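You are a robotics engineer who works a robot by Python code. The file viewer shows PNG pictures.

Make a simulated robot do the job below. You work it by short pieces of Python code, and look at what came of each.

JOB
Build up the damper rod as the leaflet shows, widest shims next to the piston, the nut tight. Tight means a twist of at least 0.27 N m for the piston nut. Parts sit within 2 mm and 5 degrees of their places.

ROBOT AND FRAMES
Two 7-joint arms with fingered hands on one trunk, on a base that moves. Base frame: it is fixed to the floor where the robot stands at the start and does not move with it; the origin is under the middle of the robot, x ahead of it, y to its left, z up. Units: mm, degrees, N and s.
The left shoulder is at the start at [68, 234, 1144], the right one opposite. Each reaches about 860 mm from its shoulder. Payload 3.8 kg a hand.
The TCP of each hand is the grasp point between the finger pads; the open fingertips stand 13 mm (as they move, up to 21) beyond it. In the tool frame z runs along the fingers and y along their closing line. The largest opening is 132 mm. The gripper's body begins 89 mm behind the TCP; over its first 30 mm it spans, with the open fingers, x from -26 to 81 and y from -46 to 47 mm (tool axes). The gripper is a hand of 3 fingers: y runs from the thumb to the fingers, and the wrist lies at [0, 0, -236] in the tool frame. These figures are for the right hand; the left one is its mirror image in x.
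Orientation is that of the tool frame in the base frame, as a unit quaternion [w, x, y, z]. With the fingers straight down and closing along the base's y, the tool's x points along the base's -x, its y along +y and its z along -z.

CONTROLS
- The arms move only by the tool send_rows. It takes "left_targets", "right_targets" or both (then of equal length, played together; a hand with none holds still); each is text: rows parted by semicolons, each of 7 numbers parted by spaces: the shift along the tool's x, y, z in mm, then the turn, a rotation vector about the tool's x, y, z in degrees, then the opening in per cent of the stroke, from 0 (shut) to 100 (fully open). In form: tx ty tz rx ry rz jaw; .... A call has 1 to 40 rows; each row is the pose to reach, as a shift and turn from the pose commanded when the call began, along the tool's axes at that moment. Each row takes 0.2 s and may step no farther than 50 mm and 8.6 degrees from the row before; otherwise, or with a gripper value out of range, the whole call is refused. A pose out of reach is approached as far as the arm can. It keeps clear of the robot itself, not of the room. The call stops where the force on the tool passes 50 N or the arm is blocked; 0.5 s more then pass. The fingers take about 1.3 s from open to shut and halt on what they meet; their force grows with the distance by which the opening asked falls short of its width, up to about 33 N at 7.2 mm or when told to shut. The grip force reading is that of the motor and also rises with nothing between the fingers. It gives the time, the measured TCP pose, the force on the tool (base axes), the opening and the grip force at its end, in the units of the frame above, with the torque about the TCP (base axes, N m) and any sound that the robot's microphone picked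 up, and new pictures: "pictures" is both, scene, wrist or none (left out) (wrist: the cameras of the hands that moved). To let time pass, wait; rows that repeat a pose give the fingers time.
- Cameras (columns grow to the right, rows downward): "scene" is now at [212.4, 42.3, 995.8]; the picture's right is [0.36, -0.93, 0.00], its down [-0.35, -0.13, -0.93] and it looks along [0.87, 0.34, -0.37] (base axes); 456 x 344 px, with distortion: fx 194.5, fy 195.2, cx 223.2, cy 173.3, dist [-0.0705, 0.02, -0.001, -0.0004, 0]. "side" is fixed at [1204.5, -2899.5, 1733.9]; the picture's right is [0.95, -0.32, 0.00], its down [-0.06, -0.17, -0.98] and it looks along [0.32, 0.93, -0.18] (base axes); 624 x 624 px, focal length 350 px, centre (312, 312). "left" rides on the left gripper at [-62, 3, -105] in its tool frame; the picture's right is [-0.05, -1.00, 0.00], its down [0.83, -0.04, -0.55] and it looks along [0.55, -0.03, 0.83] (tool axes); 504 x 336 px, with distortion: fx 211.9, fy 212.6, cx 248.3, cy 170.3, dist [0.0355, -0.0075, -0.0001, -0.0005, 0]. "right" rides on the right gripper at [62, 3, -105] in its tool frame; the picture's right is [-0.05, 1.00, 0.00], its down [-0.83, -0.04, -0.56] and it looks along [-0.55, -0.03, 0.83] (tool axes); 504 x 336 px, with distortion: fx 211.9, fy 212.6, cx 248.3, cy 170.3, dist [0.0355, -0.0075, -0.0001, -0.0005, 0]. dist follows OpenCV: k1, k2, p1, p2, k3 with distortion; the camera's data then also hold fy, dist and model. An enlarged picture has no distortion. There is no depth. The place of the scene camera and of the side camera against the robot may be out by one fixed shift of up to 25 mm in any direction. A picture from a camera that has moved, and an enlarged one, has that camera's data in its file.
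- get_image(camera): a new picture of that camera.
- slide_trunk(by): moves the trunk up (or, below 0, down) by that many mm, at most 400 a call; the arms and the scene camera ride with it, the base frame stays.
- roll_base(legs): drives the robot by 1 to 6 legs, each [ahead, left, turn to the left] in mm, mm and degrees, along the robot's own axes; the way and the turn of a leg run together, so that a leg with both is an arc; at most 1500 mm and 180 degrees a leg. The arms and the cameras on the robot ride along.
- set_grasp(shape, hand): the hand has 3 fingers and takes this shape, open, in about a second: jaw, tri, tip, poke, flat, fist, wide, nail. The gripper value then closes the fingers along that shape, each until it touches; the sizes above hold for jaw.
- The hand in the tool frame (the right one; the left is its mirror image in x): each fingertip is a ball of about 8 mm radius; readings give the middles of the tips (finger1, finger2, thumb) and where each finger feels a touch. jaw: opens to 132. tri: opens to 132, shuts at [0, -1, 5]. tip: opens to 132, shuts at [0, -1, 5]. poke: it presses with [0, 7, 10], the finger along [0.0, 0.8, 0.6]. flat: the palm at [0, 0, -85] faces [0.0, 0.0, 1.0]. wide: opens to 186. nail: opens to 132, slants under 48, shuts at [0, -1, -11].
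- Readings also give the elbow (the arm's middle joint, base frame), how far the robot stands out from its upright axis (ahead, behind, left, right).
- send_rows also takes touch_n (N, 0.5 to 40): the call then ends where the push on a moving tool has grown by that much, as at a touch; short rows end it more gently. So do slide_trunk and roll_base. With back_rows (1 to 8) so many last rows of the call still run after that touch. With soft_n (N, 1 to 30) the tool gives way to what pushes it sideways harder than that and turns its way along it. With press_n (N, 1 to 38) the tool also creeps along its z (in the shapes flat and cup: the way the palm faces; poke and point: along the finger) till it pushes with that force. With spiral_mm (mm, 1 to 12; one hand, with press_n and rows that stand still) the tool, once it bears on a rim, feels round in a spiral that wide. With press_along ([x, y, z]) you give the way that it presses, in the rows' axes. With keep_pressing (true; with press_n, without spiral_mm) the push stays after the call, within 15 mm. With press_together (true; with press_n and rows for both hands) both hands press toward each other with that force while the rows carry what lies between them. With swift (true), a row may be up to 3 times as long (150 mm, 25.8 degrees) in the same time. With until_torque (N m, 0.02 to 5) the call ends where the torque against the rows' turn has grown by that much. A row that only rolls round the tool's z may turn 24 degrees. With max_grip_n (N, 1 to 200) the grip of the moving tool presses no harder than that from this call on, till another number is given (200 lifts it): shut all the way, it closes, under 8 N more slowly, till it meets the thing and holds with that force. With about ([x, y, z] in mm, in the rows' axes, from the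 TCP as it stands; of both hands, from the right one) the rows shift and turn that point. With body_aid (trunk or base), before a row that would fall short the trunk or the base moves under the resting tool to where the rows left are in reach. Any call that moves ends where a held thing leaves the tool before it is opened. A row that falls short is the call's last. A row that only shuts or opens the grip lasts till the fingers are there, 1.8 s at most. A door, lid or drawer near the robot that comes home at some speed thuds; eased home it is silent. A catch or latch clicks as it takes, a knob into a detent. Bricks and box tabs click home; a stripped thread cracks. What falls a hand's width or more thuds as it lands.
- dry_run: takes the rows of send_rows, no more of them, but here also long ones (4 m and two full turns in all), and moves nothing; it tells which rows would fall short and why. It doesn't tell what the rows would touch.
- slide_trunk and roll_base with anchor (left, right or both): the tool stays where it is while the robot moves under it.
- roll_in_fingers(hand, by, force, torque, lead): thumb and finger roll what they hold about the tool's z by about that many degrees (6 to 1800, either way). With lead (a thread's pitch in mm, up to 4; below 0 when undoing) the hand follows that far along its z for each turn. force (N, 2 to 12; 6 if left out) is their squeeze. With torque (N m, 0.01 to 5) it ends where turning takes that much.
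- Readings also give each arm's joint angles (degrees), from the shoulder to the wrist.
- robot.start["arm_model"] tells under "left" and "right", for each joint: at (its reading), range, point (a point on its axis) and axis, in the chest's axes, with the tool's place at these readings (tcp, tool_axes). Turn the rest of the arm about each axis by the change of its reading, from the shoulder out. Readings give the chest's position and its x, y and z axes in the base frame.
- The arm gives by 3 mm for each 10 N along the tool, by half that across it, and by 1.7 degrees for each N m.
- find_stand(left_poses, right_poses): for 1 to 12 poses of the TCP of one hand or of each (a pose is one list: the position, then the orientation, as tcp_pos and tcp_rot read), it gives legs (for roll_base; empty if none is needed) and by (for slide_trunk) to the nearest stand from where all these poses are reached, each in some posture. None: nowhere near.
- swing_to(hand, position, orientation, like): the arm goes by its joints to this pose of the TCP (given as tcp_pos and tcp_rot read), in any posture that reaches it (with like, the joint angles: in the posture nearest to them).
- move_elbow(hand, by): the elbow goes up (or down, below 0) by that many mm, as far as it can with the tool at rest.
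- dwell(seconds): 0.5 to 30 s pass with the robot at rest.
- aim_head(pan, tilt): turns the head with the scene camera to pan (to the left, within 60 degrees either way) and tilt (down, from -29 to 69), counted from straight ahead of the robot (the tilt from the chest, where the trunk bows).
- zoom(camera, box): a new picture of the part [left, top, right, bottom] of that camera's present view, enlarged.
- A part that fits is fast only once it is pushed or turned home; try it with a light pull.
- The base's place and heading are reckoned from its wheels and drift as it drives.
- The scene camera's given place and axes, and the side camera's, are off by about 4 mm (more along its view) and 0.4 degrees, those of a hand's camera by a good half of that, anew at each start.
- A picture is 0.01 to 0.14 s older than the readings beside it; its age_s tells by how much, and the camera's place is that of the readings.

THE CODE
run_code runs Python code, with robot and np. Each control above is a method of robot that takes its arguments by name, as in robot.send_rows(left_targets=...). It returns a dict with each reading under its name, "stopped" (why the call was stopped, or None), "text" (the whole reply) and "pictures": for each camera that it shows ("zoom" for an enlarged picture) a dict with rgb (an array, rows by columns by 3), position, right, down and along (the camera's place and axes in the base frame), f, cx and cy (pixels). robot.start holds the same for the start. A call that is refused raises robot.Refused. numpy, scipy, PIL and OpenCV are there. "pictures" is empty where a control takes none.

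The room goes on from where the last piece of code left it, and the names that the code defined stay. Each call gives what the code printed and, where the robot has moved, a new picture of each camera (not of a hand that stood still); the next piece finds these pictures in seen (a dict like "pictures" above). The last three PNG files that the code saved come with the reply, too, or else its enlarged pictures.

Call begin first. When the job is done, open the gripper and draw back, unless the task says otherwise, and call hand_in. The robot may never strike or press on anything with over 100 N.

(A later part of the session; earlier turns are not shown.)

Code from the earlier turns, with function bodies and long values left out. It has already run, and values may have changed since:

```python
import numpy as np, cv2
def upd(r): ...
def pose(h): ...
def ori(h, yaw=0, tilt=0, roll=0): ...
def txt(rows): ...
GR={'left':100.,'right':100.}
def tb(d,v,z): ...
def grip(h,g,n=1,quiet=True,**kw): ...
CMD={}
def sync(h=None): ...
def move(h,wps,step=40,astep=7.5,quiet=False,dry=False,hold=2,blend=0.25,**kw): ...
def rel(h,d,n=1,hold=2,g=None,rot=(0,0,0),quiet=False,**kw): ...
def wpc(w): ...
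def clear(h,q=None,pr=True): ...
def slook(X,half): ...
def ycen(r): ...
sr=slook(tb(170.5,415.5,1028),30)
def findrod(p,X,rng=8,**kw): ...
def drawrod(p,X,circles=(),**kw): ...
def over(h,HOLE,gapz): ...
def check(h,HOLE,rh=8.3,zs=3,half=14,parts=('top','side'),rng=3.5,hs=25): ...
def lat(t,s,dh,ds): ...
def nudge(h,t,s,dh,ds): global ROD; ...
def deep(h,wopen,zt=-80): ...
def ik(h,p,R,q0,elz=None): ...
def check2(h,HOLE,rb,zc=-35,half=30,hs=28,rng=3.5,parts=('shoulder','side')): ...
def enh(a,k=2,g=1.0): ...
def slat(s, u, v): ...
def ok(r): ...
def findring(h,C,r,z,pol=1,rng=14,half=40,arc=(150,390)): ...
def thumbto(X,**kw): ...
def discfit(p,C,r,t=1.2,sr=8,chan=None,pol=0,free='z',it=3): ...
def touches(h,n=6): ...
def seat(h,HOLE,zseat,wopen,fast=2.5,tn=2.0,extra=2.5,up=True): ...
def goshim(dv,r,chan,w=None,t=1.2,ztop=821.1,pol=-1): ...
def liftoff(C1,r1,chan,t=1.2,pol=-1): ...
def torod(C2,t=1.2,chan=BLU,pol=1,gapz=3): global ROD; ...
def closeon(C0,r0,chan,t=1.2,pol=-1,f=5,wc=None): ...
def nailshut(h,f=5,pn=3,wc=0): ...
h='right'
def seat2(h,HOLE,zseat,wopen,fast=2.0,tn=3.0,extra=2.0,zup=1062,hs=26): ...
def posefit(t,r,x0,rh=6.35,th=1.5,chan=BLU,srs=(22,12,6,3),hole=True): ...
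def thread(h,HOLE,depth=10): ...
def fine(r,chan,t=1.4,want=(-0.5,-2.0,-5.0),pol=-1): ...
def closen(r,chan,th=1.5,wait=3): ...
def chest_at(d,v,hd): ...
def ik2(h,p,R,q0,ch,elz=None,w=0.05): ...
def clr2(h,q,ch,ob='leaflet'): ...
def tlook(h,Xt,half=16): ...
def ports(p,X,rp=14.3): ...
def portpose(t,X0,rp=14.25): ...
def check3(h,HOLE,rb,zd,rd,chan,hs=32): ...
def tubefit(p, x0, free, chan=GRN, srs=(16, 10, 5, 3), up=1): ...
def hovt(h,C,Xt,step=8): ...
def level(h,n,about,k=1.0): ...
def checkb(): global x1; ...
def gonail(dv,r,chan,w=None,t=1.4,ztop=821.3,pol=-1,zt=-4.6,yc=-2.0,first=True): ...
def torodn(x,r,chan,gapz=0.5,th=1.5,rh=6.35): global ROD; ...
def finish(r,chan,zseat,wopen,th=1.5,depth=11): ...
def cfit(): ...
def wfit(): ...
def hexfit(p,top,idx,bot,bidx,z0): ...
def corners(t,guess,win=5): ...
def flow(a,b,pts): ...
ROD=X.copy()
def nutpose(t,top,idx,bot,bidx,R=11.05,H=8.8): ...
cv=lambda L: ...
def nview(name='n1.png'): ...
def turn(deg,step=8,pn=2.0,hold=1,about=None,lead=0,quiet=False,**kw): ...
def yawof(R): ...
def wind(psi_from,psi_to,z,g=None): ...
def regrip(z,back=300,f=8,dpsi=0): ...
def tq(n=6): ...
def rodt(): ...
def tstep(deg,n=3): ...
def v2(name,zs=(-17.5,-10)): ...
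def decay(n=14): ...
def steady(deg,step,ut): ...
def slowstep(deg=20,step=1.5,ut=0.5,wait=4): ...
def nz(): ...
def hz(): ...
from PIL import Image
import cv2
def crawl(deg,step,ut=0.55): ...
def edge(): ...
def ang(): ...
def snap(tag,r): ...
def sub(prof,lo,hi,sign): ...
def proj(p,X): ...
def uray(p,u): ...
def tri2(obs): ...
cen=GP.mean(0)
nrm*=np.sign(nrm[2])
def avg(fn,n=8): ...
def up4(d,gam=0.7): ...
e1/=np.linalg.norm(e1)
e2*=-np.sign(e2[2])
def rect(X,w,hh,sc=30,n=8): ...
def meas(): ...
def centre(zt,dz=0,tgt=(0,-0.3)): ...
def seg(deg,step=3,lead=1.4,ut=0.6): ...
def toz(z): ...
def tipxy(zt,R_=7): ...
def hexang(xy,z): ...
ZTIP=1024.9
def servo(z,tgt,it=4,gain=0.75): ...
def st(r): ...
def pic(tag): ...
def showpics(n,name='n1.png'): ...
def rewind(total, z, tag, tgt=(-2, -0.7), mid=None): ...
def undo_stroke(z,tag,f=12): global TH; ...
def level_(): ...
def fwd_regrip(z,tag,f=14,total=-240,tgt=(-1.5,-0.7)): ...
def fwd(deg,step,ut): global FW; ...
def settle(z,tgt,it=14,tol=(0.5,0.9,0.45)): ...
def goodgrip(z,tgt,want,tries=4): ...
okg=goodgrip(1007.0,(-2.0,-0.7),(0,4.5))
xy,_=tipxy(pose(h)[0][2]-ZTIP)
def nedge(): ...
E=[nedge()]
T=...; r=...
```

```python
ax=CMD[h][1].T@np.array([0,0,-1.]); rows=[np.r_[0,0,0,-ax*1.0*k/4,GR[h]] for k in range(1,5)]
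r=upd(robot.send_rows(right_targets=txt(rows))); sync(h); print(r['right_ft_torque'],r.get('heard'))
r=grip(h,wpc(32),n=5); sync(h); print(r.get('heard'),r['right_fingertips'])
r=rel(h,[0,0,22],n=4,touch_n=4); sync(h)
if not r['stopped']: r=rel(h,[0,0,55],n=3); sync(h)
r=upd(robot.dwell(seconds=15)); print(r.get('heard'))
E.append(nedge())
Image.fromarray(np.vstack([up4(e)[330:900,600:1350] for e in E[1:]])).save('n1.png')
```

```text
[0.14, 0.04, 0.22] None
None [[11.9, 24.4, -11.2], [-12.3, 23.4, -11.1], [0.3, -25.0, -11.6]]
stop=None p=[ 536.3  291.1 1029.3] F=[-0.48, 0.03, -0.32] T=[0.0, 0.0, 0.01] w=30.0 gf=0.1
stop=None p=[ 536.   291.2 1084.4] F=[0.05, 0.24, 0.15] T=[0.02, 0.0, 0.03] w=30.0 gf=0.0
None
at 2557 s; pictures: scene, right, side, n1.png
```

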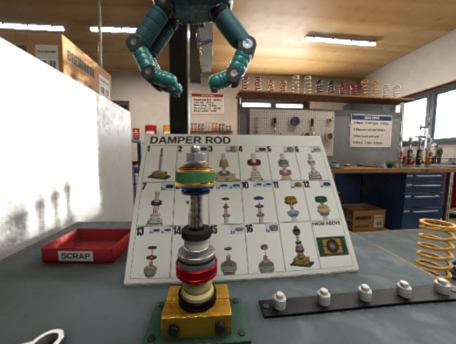

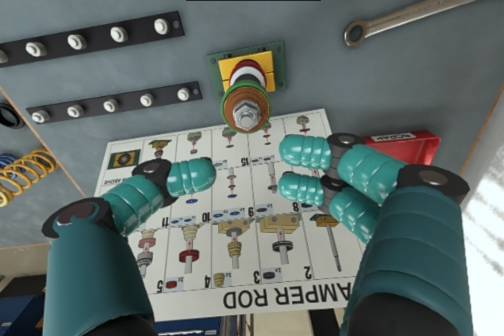

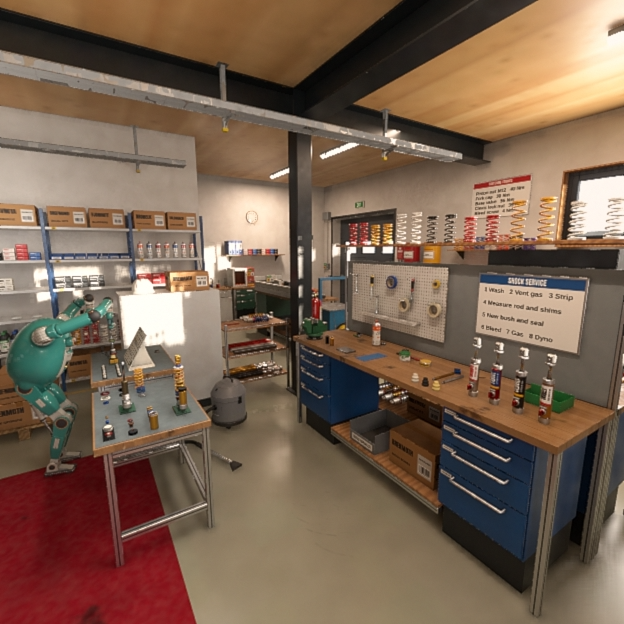

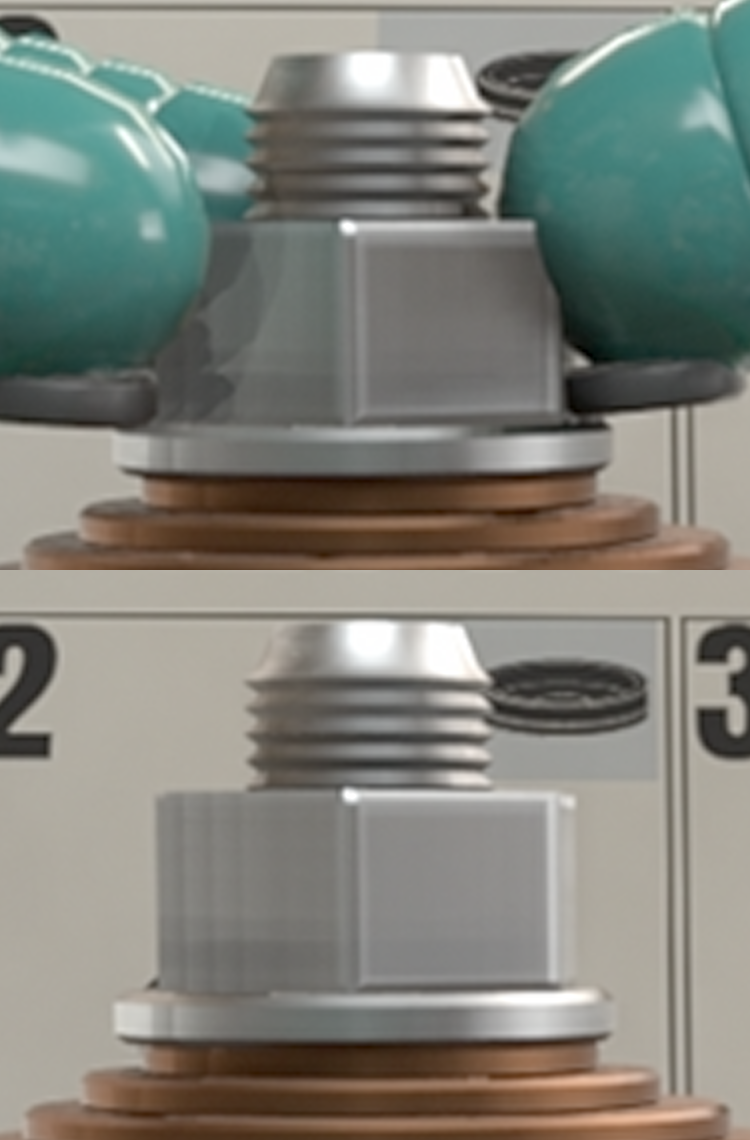

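```python
g_=GR[h]
r=move(h,[(tb(180,330,1085),ori(h,13),g_),(tb(200,190,1060),ori(h,13),g_),(tb(222,178,960),ori(h,13),g_)],step=30); clear(h)
def rect2(X,w,hh,sc=30,n=6,box=None):
    X=np.array(X,float); X=X-nrm*((X-cen)@nrm)
    p=robot.get_image(camera='right')['pictures']['right']
    tiles=[]; a,b=np.meshgrid(np.arange(-w/2,w/2,1/sc),np.arange(-hh/2,hh/2,1/sc)); P_=X+a[...,None]*e1+b[...,None]*e2
    acc=np.zeros(a.shape+(3,)); wt=np.zeros(a.shape)
    for off in ([0] if hh<40 else [-hh/4,hh/4]):
        u=proj(p,X+off*e2); bx=[float(u[0]-42),float(u[1]-28),float(u[0]+42),float(u[1]+28)]
        z=avg(lambda: robot.zoom(camera='right',box=bx)['pictures']['zoom'],n)
        U=proj(z,P_).astype(np.float32); H_,W_=z['rgb'].shape[:2]
        m=np.clip(np.minimum(np.minimum(U[...,0],W_-1-U[...,0]),np.minimum(U[...,1],H_-1-U[...,1]))-4,0,20)
        o=cv2.remap(z['rgb'].astype(np.float32),U[...,0],U[...,1],cv2.INTER_LANCZOS4); o/=np.percentile(z['rgb'],90)
        acc+=o*m[...,None]; wt+=m
    o=acc/np.maximum(wt,1e-6)[...,None]
    return (255*np.clip(o,0,1)**0.7).astype(np.uint8)
def ruled(o):
    o=o.copy()
    for y in range(0,o.shape[0],50):
        cv2.line(o,(0,y),(20,y),(255,0,0),1); cv2.putText(o,str(y),(22,y+5),cv2.FONT_HERSHEY_SIMPLEX,0.5,(255,0,0),1)
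    return o
P12=rect2(tb(310,172,922),36,46,28)
Image.fromarray(ruled(P12)).save('n0.png')
```

```text
stop=None p=[637.1  69.9 959.8] F=[0.41, -0.28, -0.54] T=[0.01, 0.01, 0.0] w=30.0 gf=0.1 q=[106.4, 59.6, -72.1, 94.7, 97.6, -92.0, -41.4] el=[   6.29  -27.99 1179.8 ]
clear {'leaflet': (130, 'palm'), 'rod': (201, 'palm'), 'spring': (252, 'palm')}
at 2560 s; pictures: scene, right, side, n0.png
```

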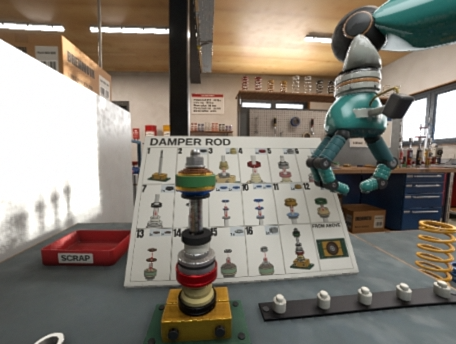

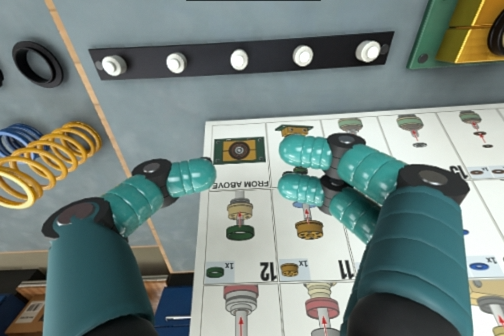

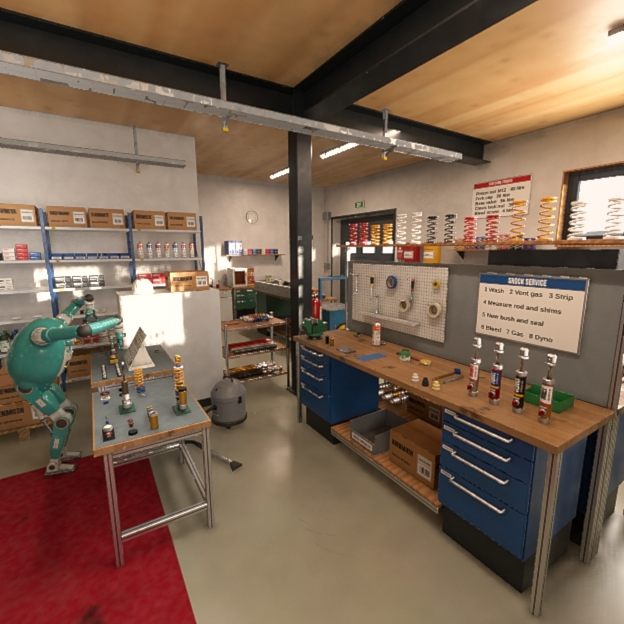

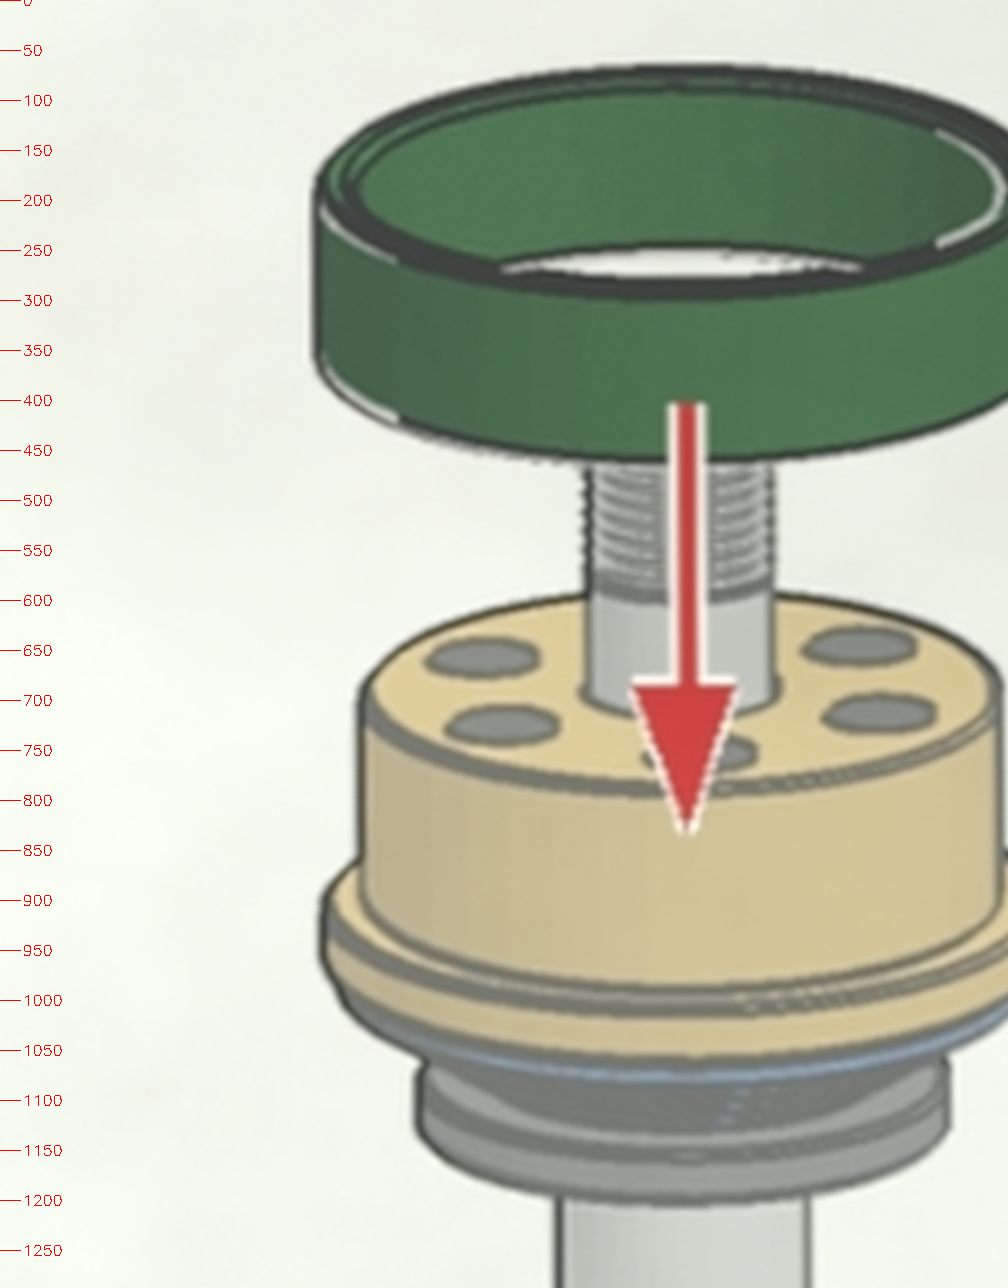

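```python
r=move(h,[(tb(215,200,985),ori(h,13),g_),(tb(215,297,962),ori(h,13),g_)],step=20,touch_n=4); clear(h)
P10=rect2(tb(310,303,922),30,46,28)
Image.fromarray(ruled(P10)).save('n0.png')
Image.fromarray(ruled(cv2.resize(sr['rgb'][150:347,140:280],None,fx=5,fy=5,interpolation=cv2.INTER_CUBIC))).save('n1.png')
print((np.array([ROD[0],ROD[1],1015])-sr['position'])@sr['along'],sr['f'],sr['along'])
```

```text
stop=None p=[603.  184.3 960.8] F=[-0.07, 0.25, 0.11] T=[0.0, -0.01, 0.0] w=30.0 gf=0.1 q=[111.2, 44.7, -73.0, 93.4, 97.5, -92.1, -27.2] el=[  54.55   44.8  1183.8 ]
clear {'leaflet': (137, 'palm'), 'rod': (91, 'palm'), 'spring': (305, 'elbow')}
145.40883302492486 796.9 [ 0.96  0.24 -0.14]
at 2566 s; pictures: scene, right, side, n0.png, n1.png
```

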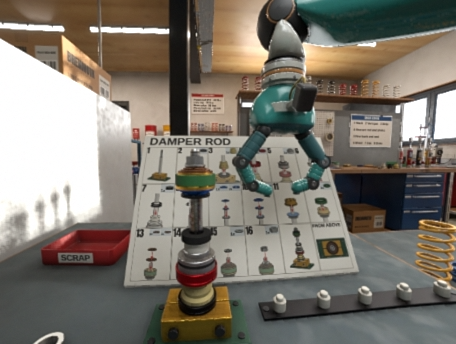

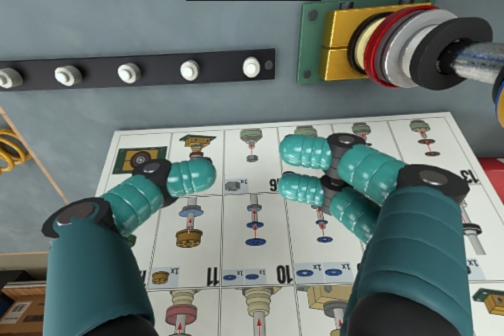

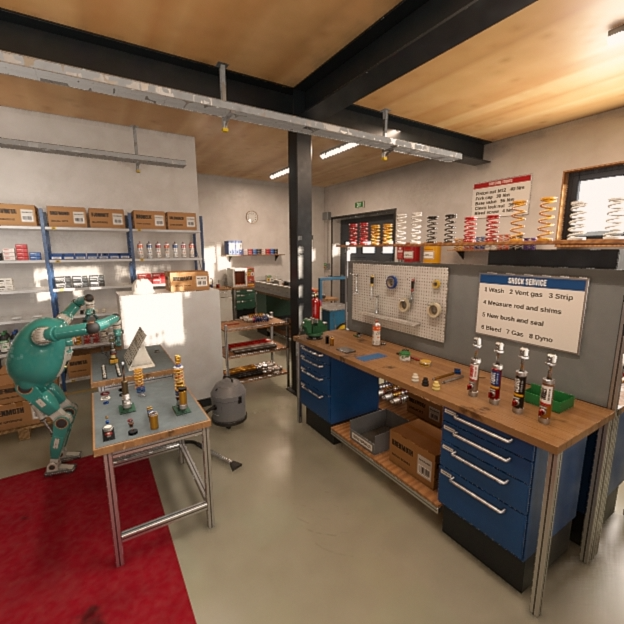

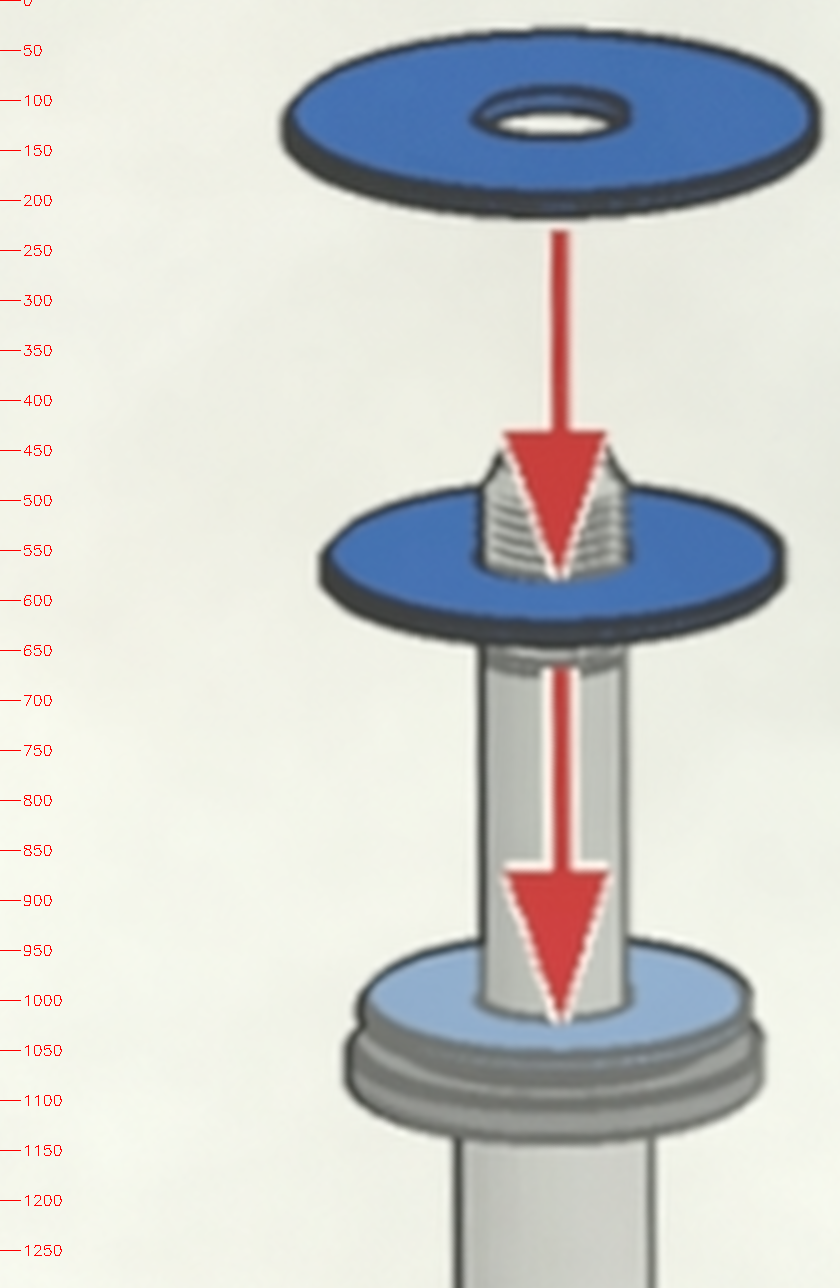

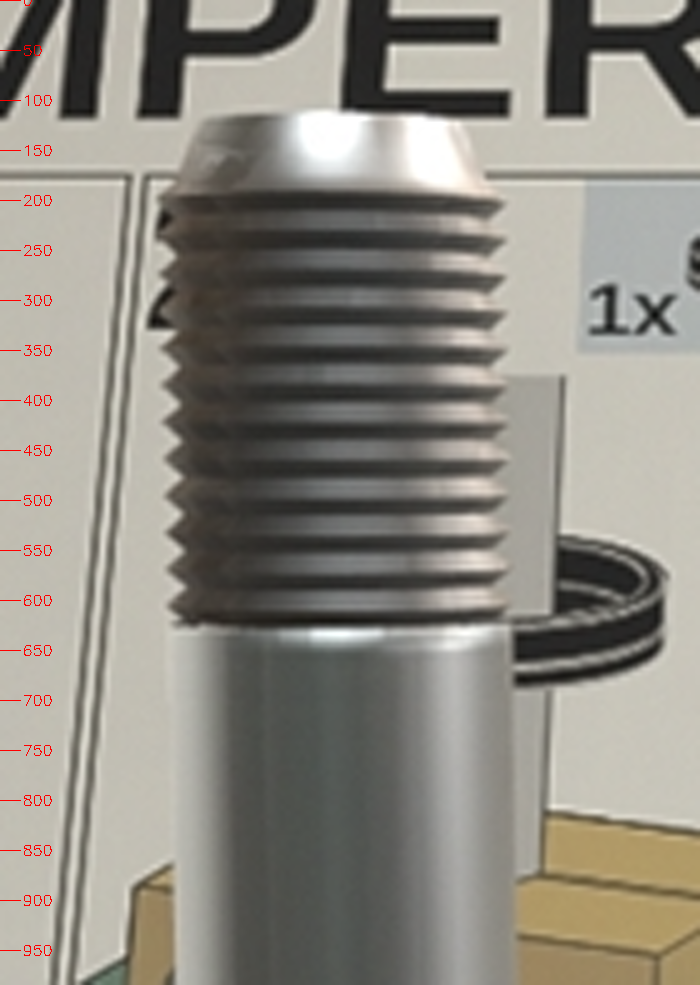

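```python
r=move(h,[(tb(200,270,1000),ori(h,13),g_),(tb(170,230,1090),ori(h,13),g_),(tb(80,170,1100),ori(h,13),g_)],step=25); clear(h)
r=upd(robot.dwell(seconds=10)); print(r.get('heard'),r['right_mean force'],r['left_mean force'],r['stops so far'] if 'stops so far' in r else '')
up=avg(lambda: slook([ROD[0],ROD[1],998],13),4)
lo=avg(lambda: slook([ROD[0],ROD[1],905],60),4)
Image.fromarray(up4(up)[:,440:1500]).save('n0.png')
Image.fromarray(cv2.resize((255*(lo['rgb']/255)**0.75).astype(np.uint8),None,fx=3,fy=3,interpolation=cv2.INTER_CUBIC)).save('n1.png')
zf=robot.zoom(camera='scene',box=[272,220,340,272])['pictures']['zoom']
Image.fromarray(cv2.resize(zf['rgb'],None,fx=3,fy=3,interpolation=cv2.INTER_CUBIC)[:,100:900]).save('n2.png')
```

```text
stop=None p=[ 499.4   29.2 1100.4] F=[-0.03, -0.24, -0.17] T=[-0.01, -0.02, 0.0] w=30.0 gf=0.1 q=[118.3, 77.1, -60.4, 117.7, 118.7, -104.2, -27.2] el=[ -75.88  -71.28 1249.3 ]
clear {'leaflet': (323, 'palm'), 'rod': (280, 'palm'), 'spring': (386, 'palm')}
None [-0.02, 0.04, 0.03] [0.01, 0.06, -0.11] 1
at 2579 s; pictures: scene, right, side, n0.png, n1.png, n2.png
```

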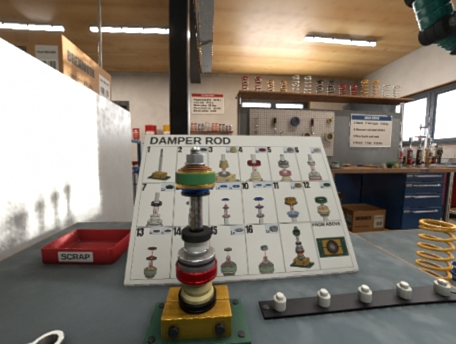

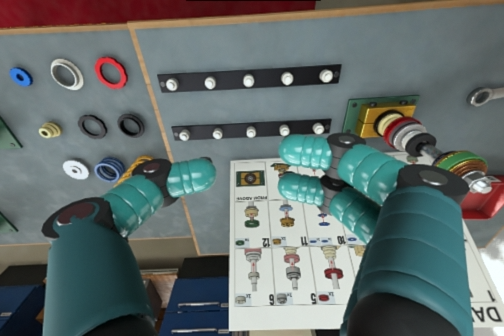

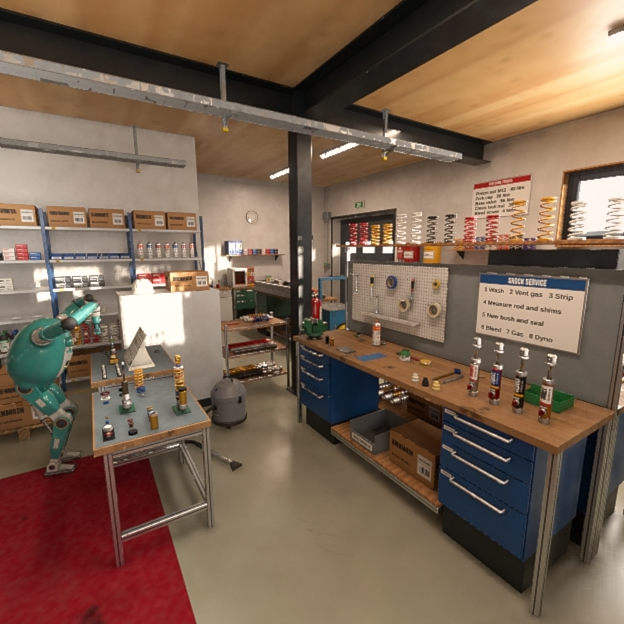

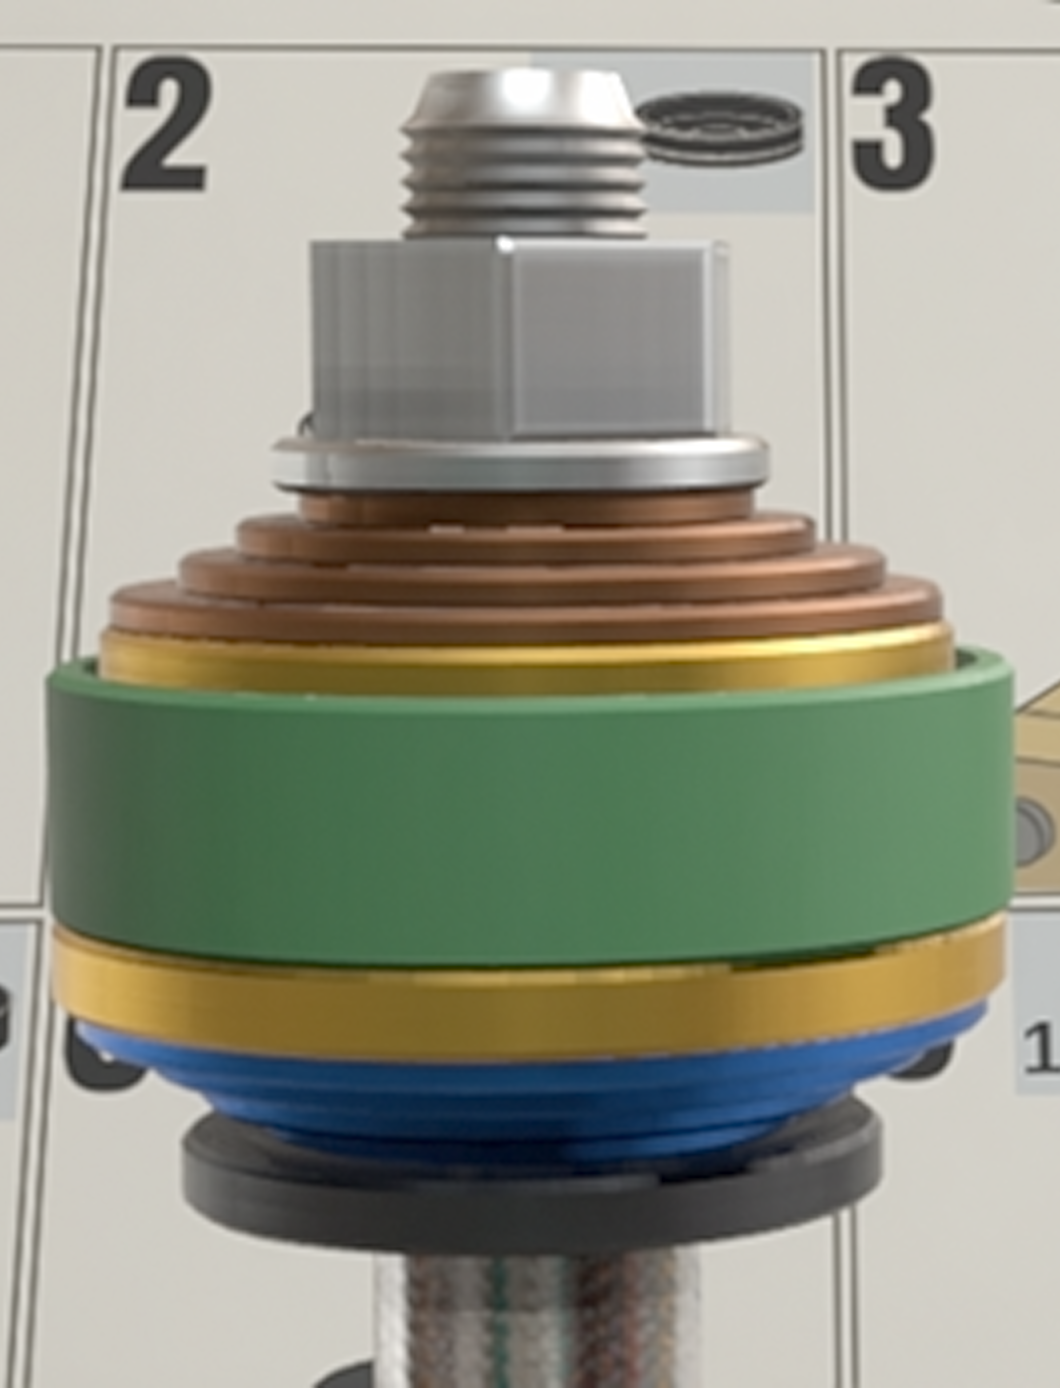

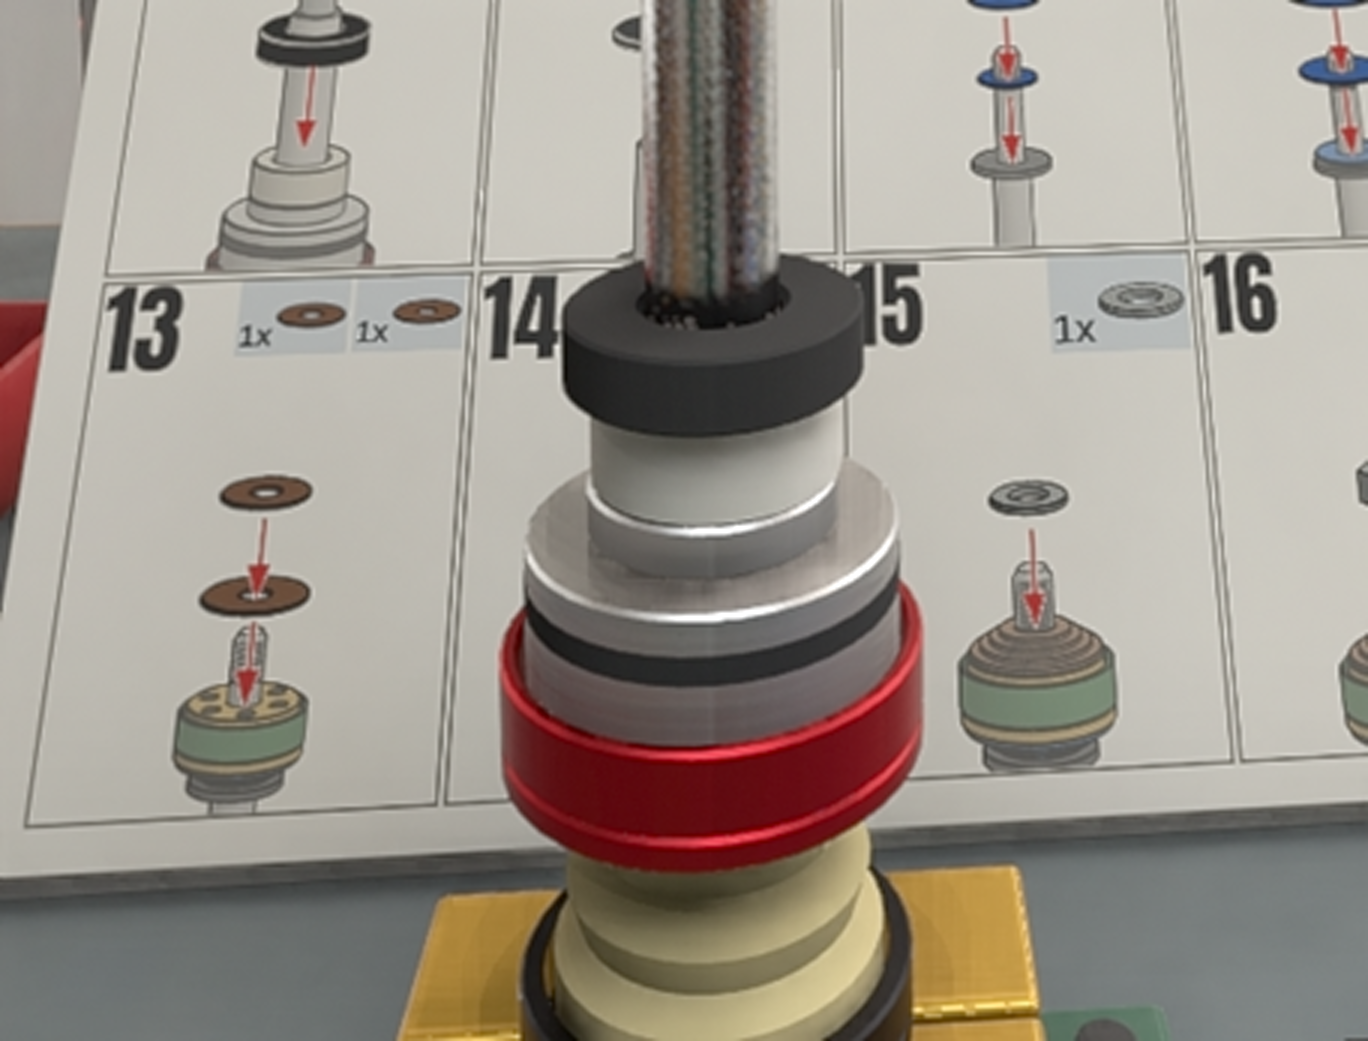

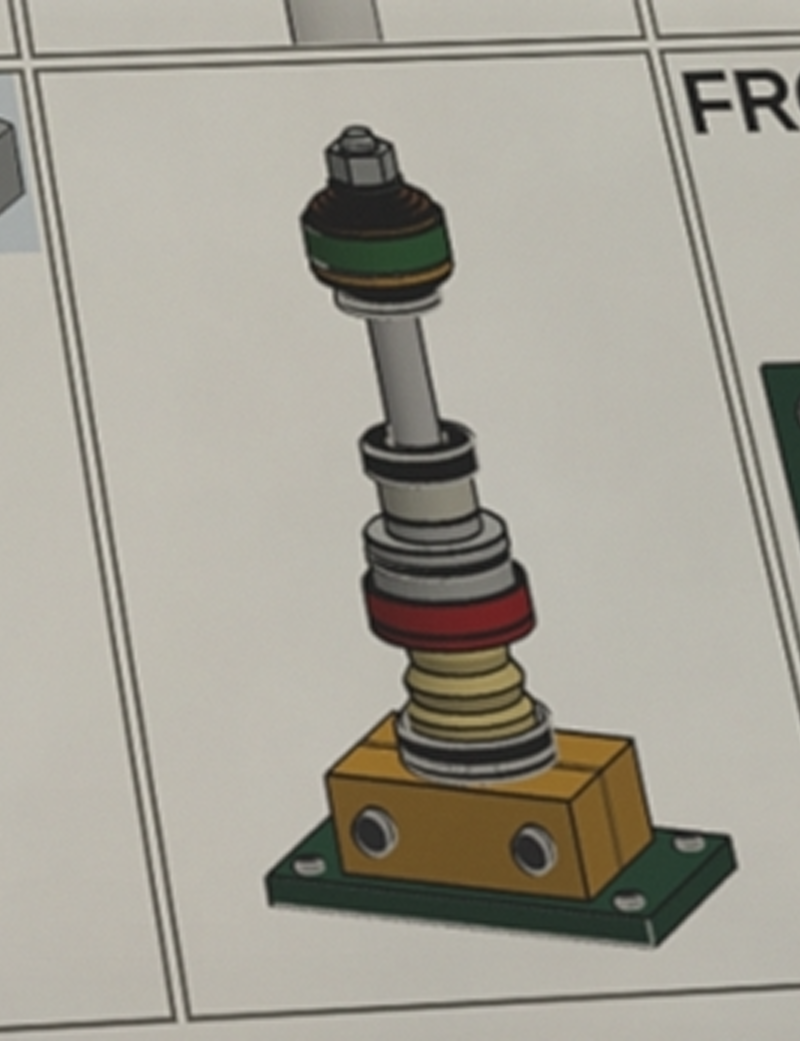

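```python
r=move(h,[(tb(150,300,1090),ori(h,13),g_),(tb(173.3,415.5,1075),ori(h,13),g_)]); clear(h)
wind(0,-121.6,1040)
p=np.array([ROD[0],ROD[1],0])-CMD[h][1]@np.array([-1.5,-0.5,0]); p[2]=1010
r=rel(h,p-CMD[h][0],n=8,touch_n=3); sync(h)
xy=servo(1008,(-2.5,-0.9),it=3,gain=0.6); print(hexang(xy,pose(h)[0][2]-ZTIP+8.3))
okg=goodgrip(1007.1,(-2.6,-0.9),(-4.8,-1.2)); print(okg)
v2('n0.png')
```

```text
stop=None p=[ 536.5  291.3 1076. ] F=[0.05, 0.42, 0.15] T=[-0.02, 0.0, -0.02] w=30.0 gf=0.1 q=[128.4, 31.2, -71.1, 83.9, 109.5, -98.2, -17.2] el=[  60.2   141.93 1260.6 ]
clear {'leaflet': (228, 'palm'), 'rod': (133, 'palm'), 'spring': (403, 'elbow')}
stop=None p=[ 536.4  291.7 1040.4] F=[0.31, -0.26, 0.37] T=[0.0, 0.0, 0.02] w=30.0 gf=0.1
stop=None p=[ 534.6  292.8 1008.7] F=[-0.1, -0.14, -0.34] T=[-0.01, 0.01, 0.02] w=30.0 gf=0.1
  tip [-4.15 -0.1 ] 128 p [ 534.5  293.  1008.8]
  tip [-3.55 -0.7 ] 121 p [ 534.9  291.4 1009.3]
  tip [-2.8  -1.15] 123 p [ 535.2  290.5 1008.5]
(86, 0.5, -0.5)
settled 1 [-2.65 -1.  ] 123 [ 535.3  291.5 1007.3]
22.6 [0.61, -0.63, 1.32] [-0.03, -0.06, -0.02] [[7.1, 6.5, -4.3], [-6.5, 6.8, -3.4], [-1.7, -10.4, -10.1]] [[12.4, 10.8, -9.2], [-12.1, 12.4, -10.3], [-0.2, -15.8, -12.1]] [ 535.4  291.2 1007.7]
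True
at 2599 s; pictures: scene, right, side, n0.png
```

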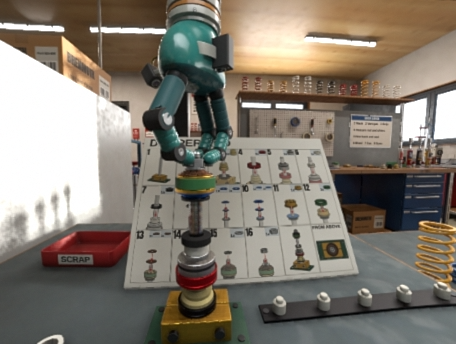

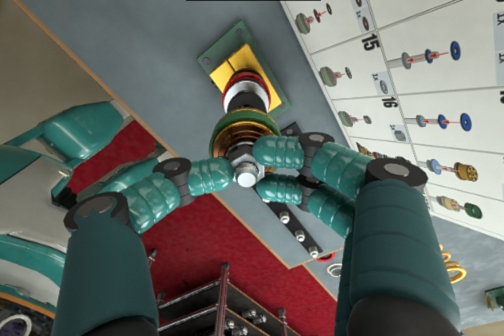

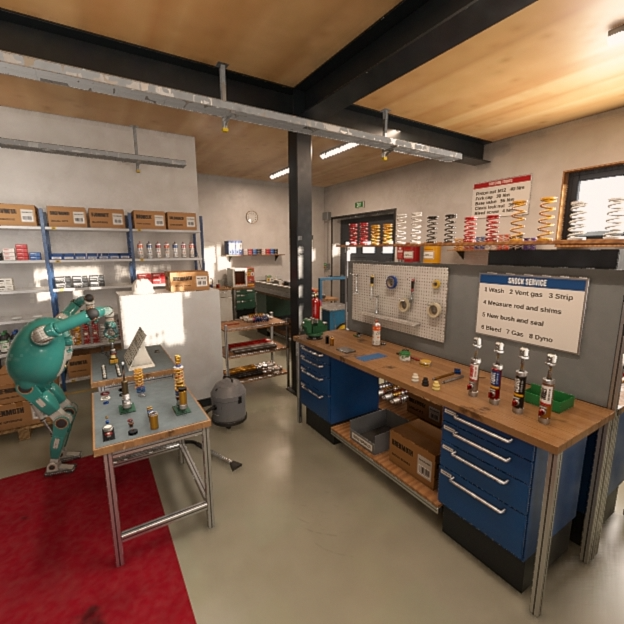

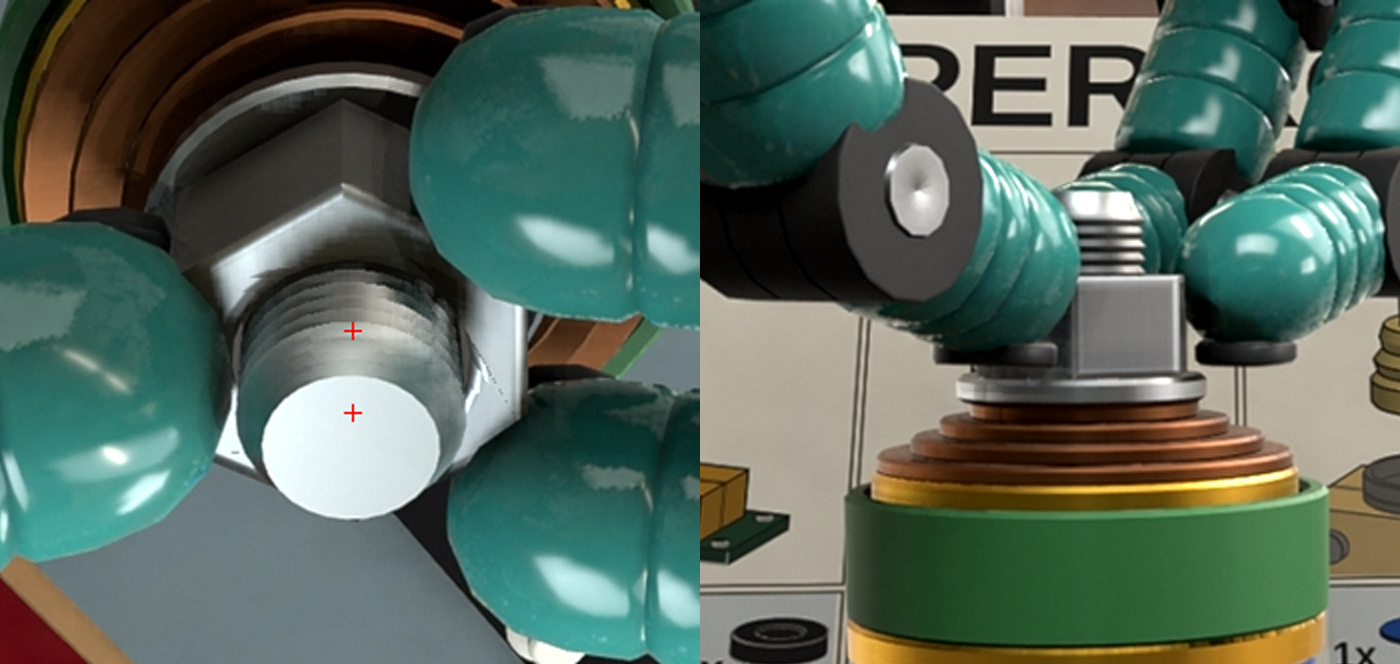

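```python
r=upd(robot.dwell(seconds=2)); print(r['right_finger_force'])
TH=0
for i in range(6):
    r=seg(-3,step=0.3,lead=1.25,ut=0.5); TH+=3
    r2=upd(robot.dwell(seconds=3)); T=tq(4)[2]; print('    rest',T.round(3),r2.get('heard'))
    if r['bad']: break
xy,_=tipxy(pose(h)[0][2]-ZTIP); print(xy,hexang(xy,pose(h)[0][2]-ZTIP+8.3))
v2('n0.png')
```

```text
22.6
psi -119.0 p [ 535.4  291.2 1007.7] Tz -0.17 F [-0.2, 0.6, 0.5] gf 32.5 fy [ 10.8  12.4 -15.8] q7 101.8 stop None heard None
    rest -0.042 None
psi -115.8 p [ 535.5  291.1 1007.8] Tz -0.13 F [0.1, -3.7, -0.3] gf 31.5 fy [ 10.8  12.4 -16.5] q7 98.7 stop None heard None
    rest -0.041 None
psi -112.8 p [ 535.5  291.1 1007.8] Tz -0.2 F [-0.8, -2.9, 3.8] gf 32.2 fy [ 10.8  12.4 -16.5] q7 95.8 stop None heard None
    rest -0.028 None
psi -109.9 p [ 535.8  291.1 1008.2] Tz -0.2 F [0.2, -0.2, -0.5] gf 32.1 fy [ 10.8  12.4 -16.5] q7 93.2 stop None heard None
    rest -0.045 None
psi -106.9 p [ 535.8  291.1 1008.1] Tz -0.16 F [0.7, -4.0, 1.2] gf 31.8 fy [ 10.8  12.4 -16.5] q7 90.0 stop None heard None
    rest -0.044 None
psi -104.5 p [ 535.8  291.2 1008.1] Tz -0.18 F [-0.2, -3.3, -0.5] gf 32.2 fy [ 10.8  12.4 -16.5] q7 87.5 stop None heard None
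    rest -0.036 None
[-2.65 -1.45] (54, 0.5, -0.5)
at 2645 s; pictures: scene, right, side, n0.png
```

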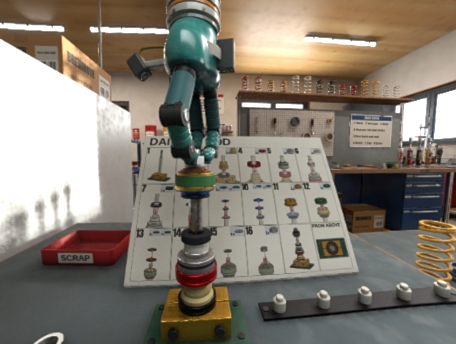

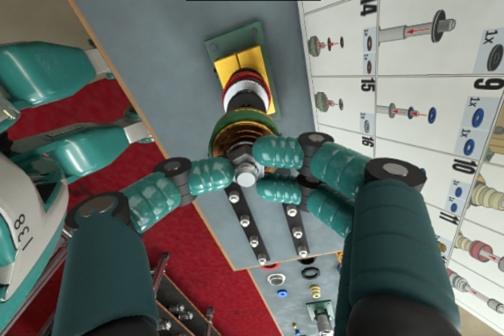

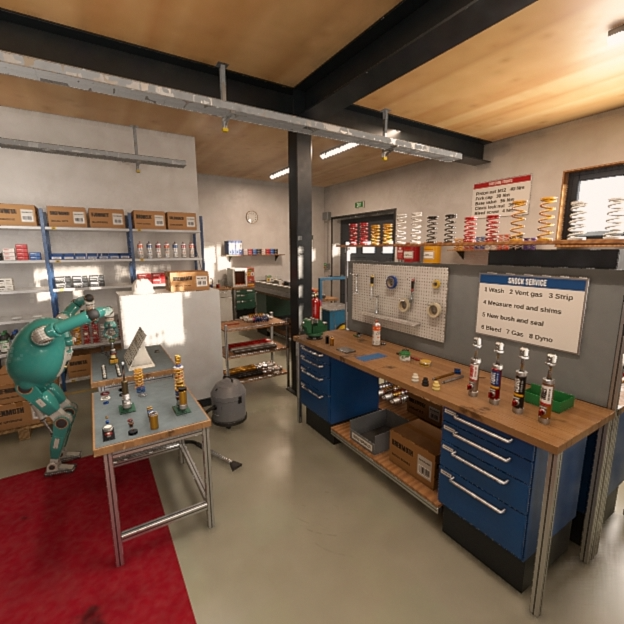

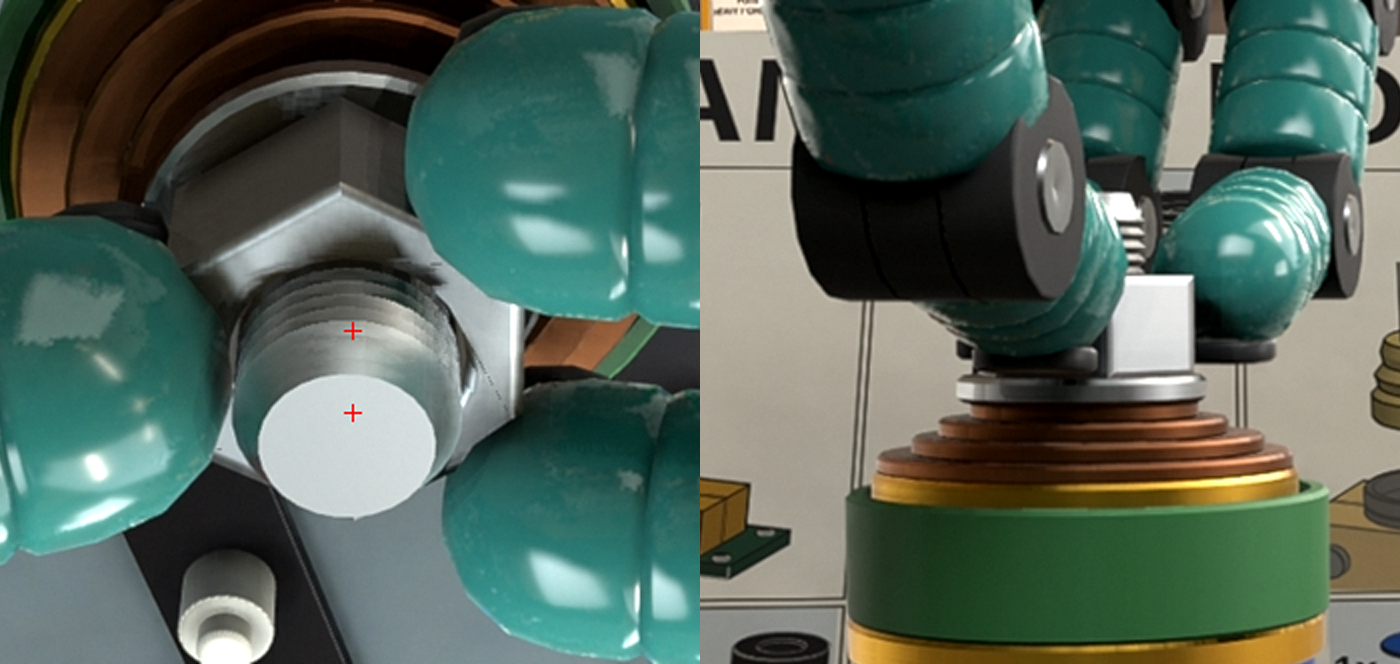

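```python
for i in range(12):
    r=seg(-20,step=0.6 if i<2 else (0.9 if i<5 else 2),lead=1.25); TH+=20
    if r['bad'] or r['right_joint angles'][6]<-138: break
print(TH)
v2('n0.png')
```

```text
psi -84.3 p [ 535.8  291.  1008.2] Tz -0.29 F [-1.0, -3.9, 1.8] gf 31.9 fy [ 10.8  12.4 -16.5] q7 68.2 stop None heard None
psi -64.4 p [ 535.9  291.1 1008.3] Tz -0.26 F [-0.4, -3.0, 1.0] gf 31.9 fy [ 10.8  11.4 -16.5] q7 48.6 stop None heard None
psi -44.1 p [ 535.8  291.3 1008.4] Tz -0.29 F [-1.2, -3.0, -0.1] gf 32.1 fy [ 11.9  11.4 -16.5] q7 29.0 stop None heard None
psi -24.4 p [ 535.7  291.5 1008.5] Tz -0.26 F [0.4, -2.5, 0.2] gf 31.7 fy [ 11.9  11.4 -16.5] q7 9.6 stop None heard None
psi -4.2 p [ 535.5  291.6 1008.6] Tz -0.21 F [-0.9, -3.7, 0.6] gf 32.0 fy [ 11.9  11.4 -16.5] q7 -10.3 stop None heard None
psi 15.8 p [ 535.3  291.6 1008.7] Tz -0.25 F [-0.6, -1.2, 0.6] gf 31.7 fy [ 11.9  11.4 -16.5] q7 -30.1 stop None heard None
psi 36.0 p [ 533.8  291.6 1007.8] Tz -0.17 F [0.4, 0.0, -0.4] gf 31.7 fy [ 11.9  11.4 -16.5] q7 -50.1 stop None heard None
psi 55.9 p [ 533.5  291.6 1007.9] Tz -0.14 F [2.5, -0.4, 0.1] gf 31.5 fy [ 11.9  11.4 -16.5] q7 -69.9 stop None heard None
psi 75.9 p [ 533.5  291.4 1008. ] Tz -0.15 F [-3.8, 0.3, -1.0] gf 32.2 fy [ 11.9  12.9 -16.5] q7 -89.9 stop None heard None
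psi 96.1 p [ 533.3  291.2 1008.1] Tz -0.14 F [0.5, 0.8, 0.9] gf 32.0 fy [ 11.9  10.6 -16.5] q7 -109.7 stop None heard None
psi 116.0 p [ 534.9  291.2 1008.7] Tz -0.12 F [-2.0, -0.5, -0.2] gf 31.7 fy [ 11.9  11.9 -16.5] q7 -129.5 stop None heard None
psi 136.0 p [ 534.9  291.  1008.8] Tz -0.11 F [0.6, 0.7, -0.1] gf 31.7 fy [ 11.9  11.9 -16.5] q7 -148.9 stop None heard None
258
at 2689 s; pictures: scene, right, side, n0.png
```

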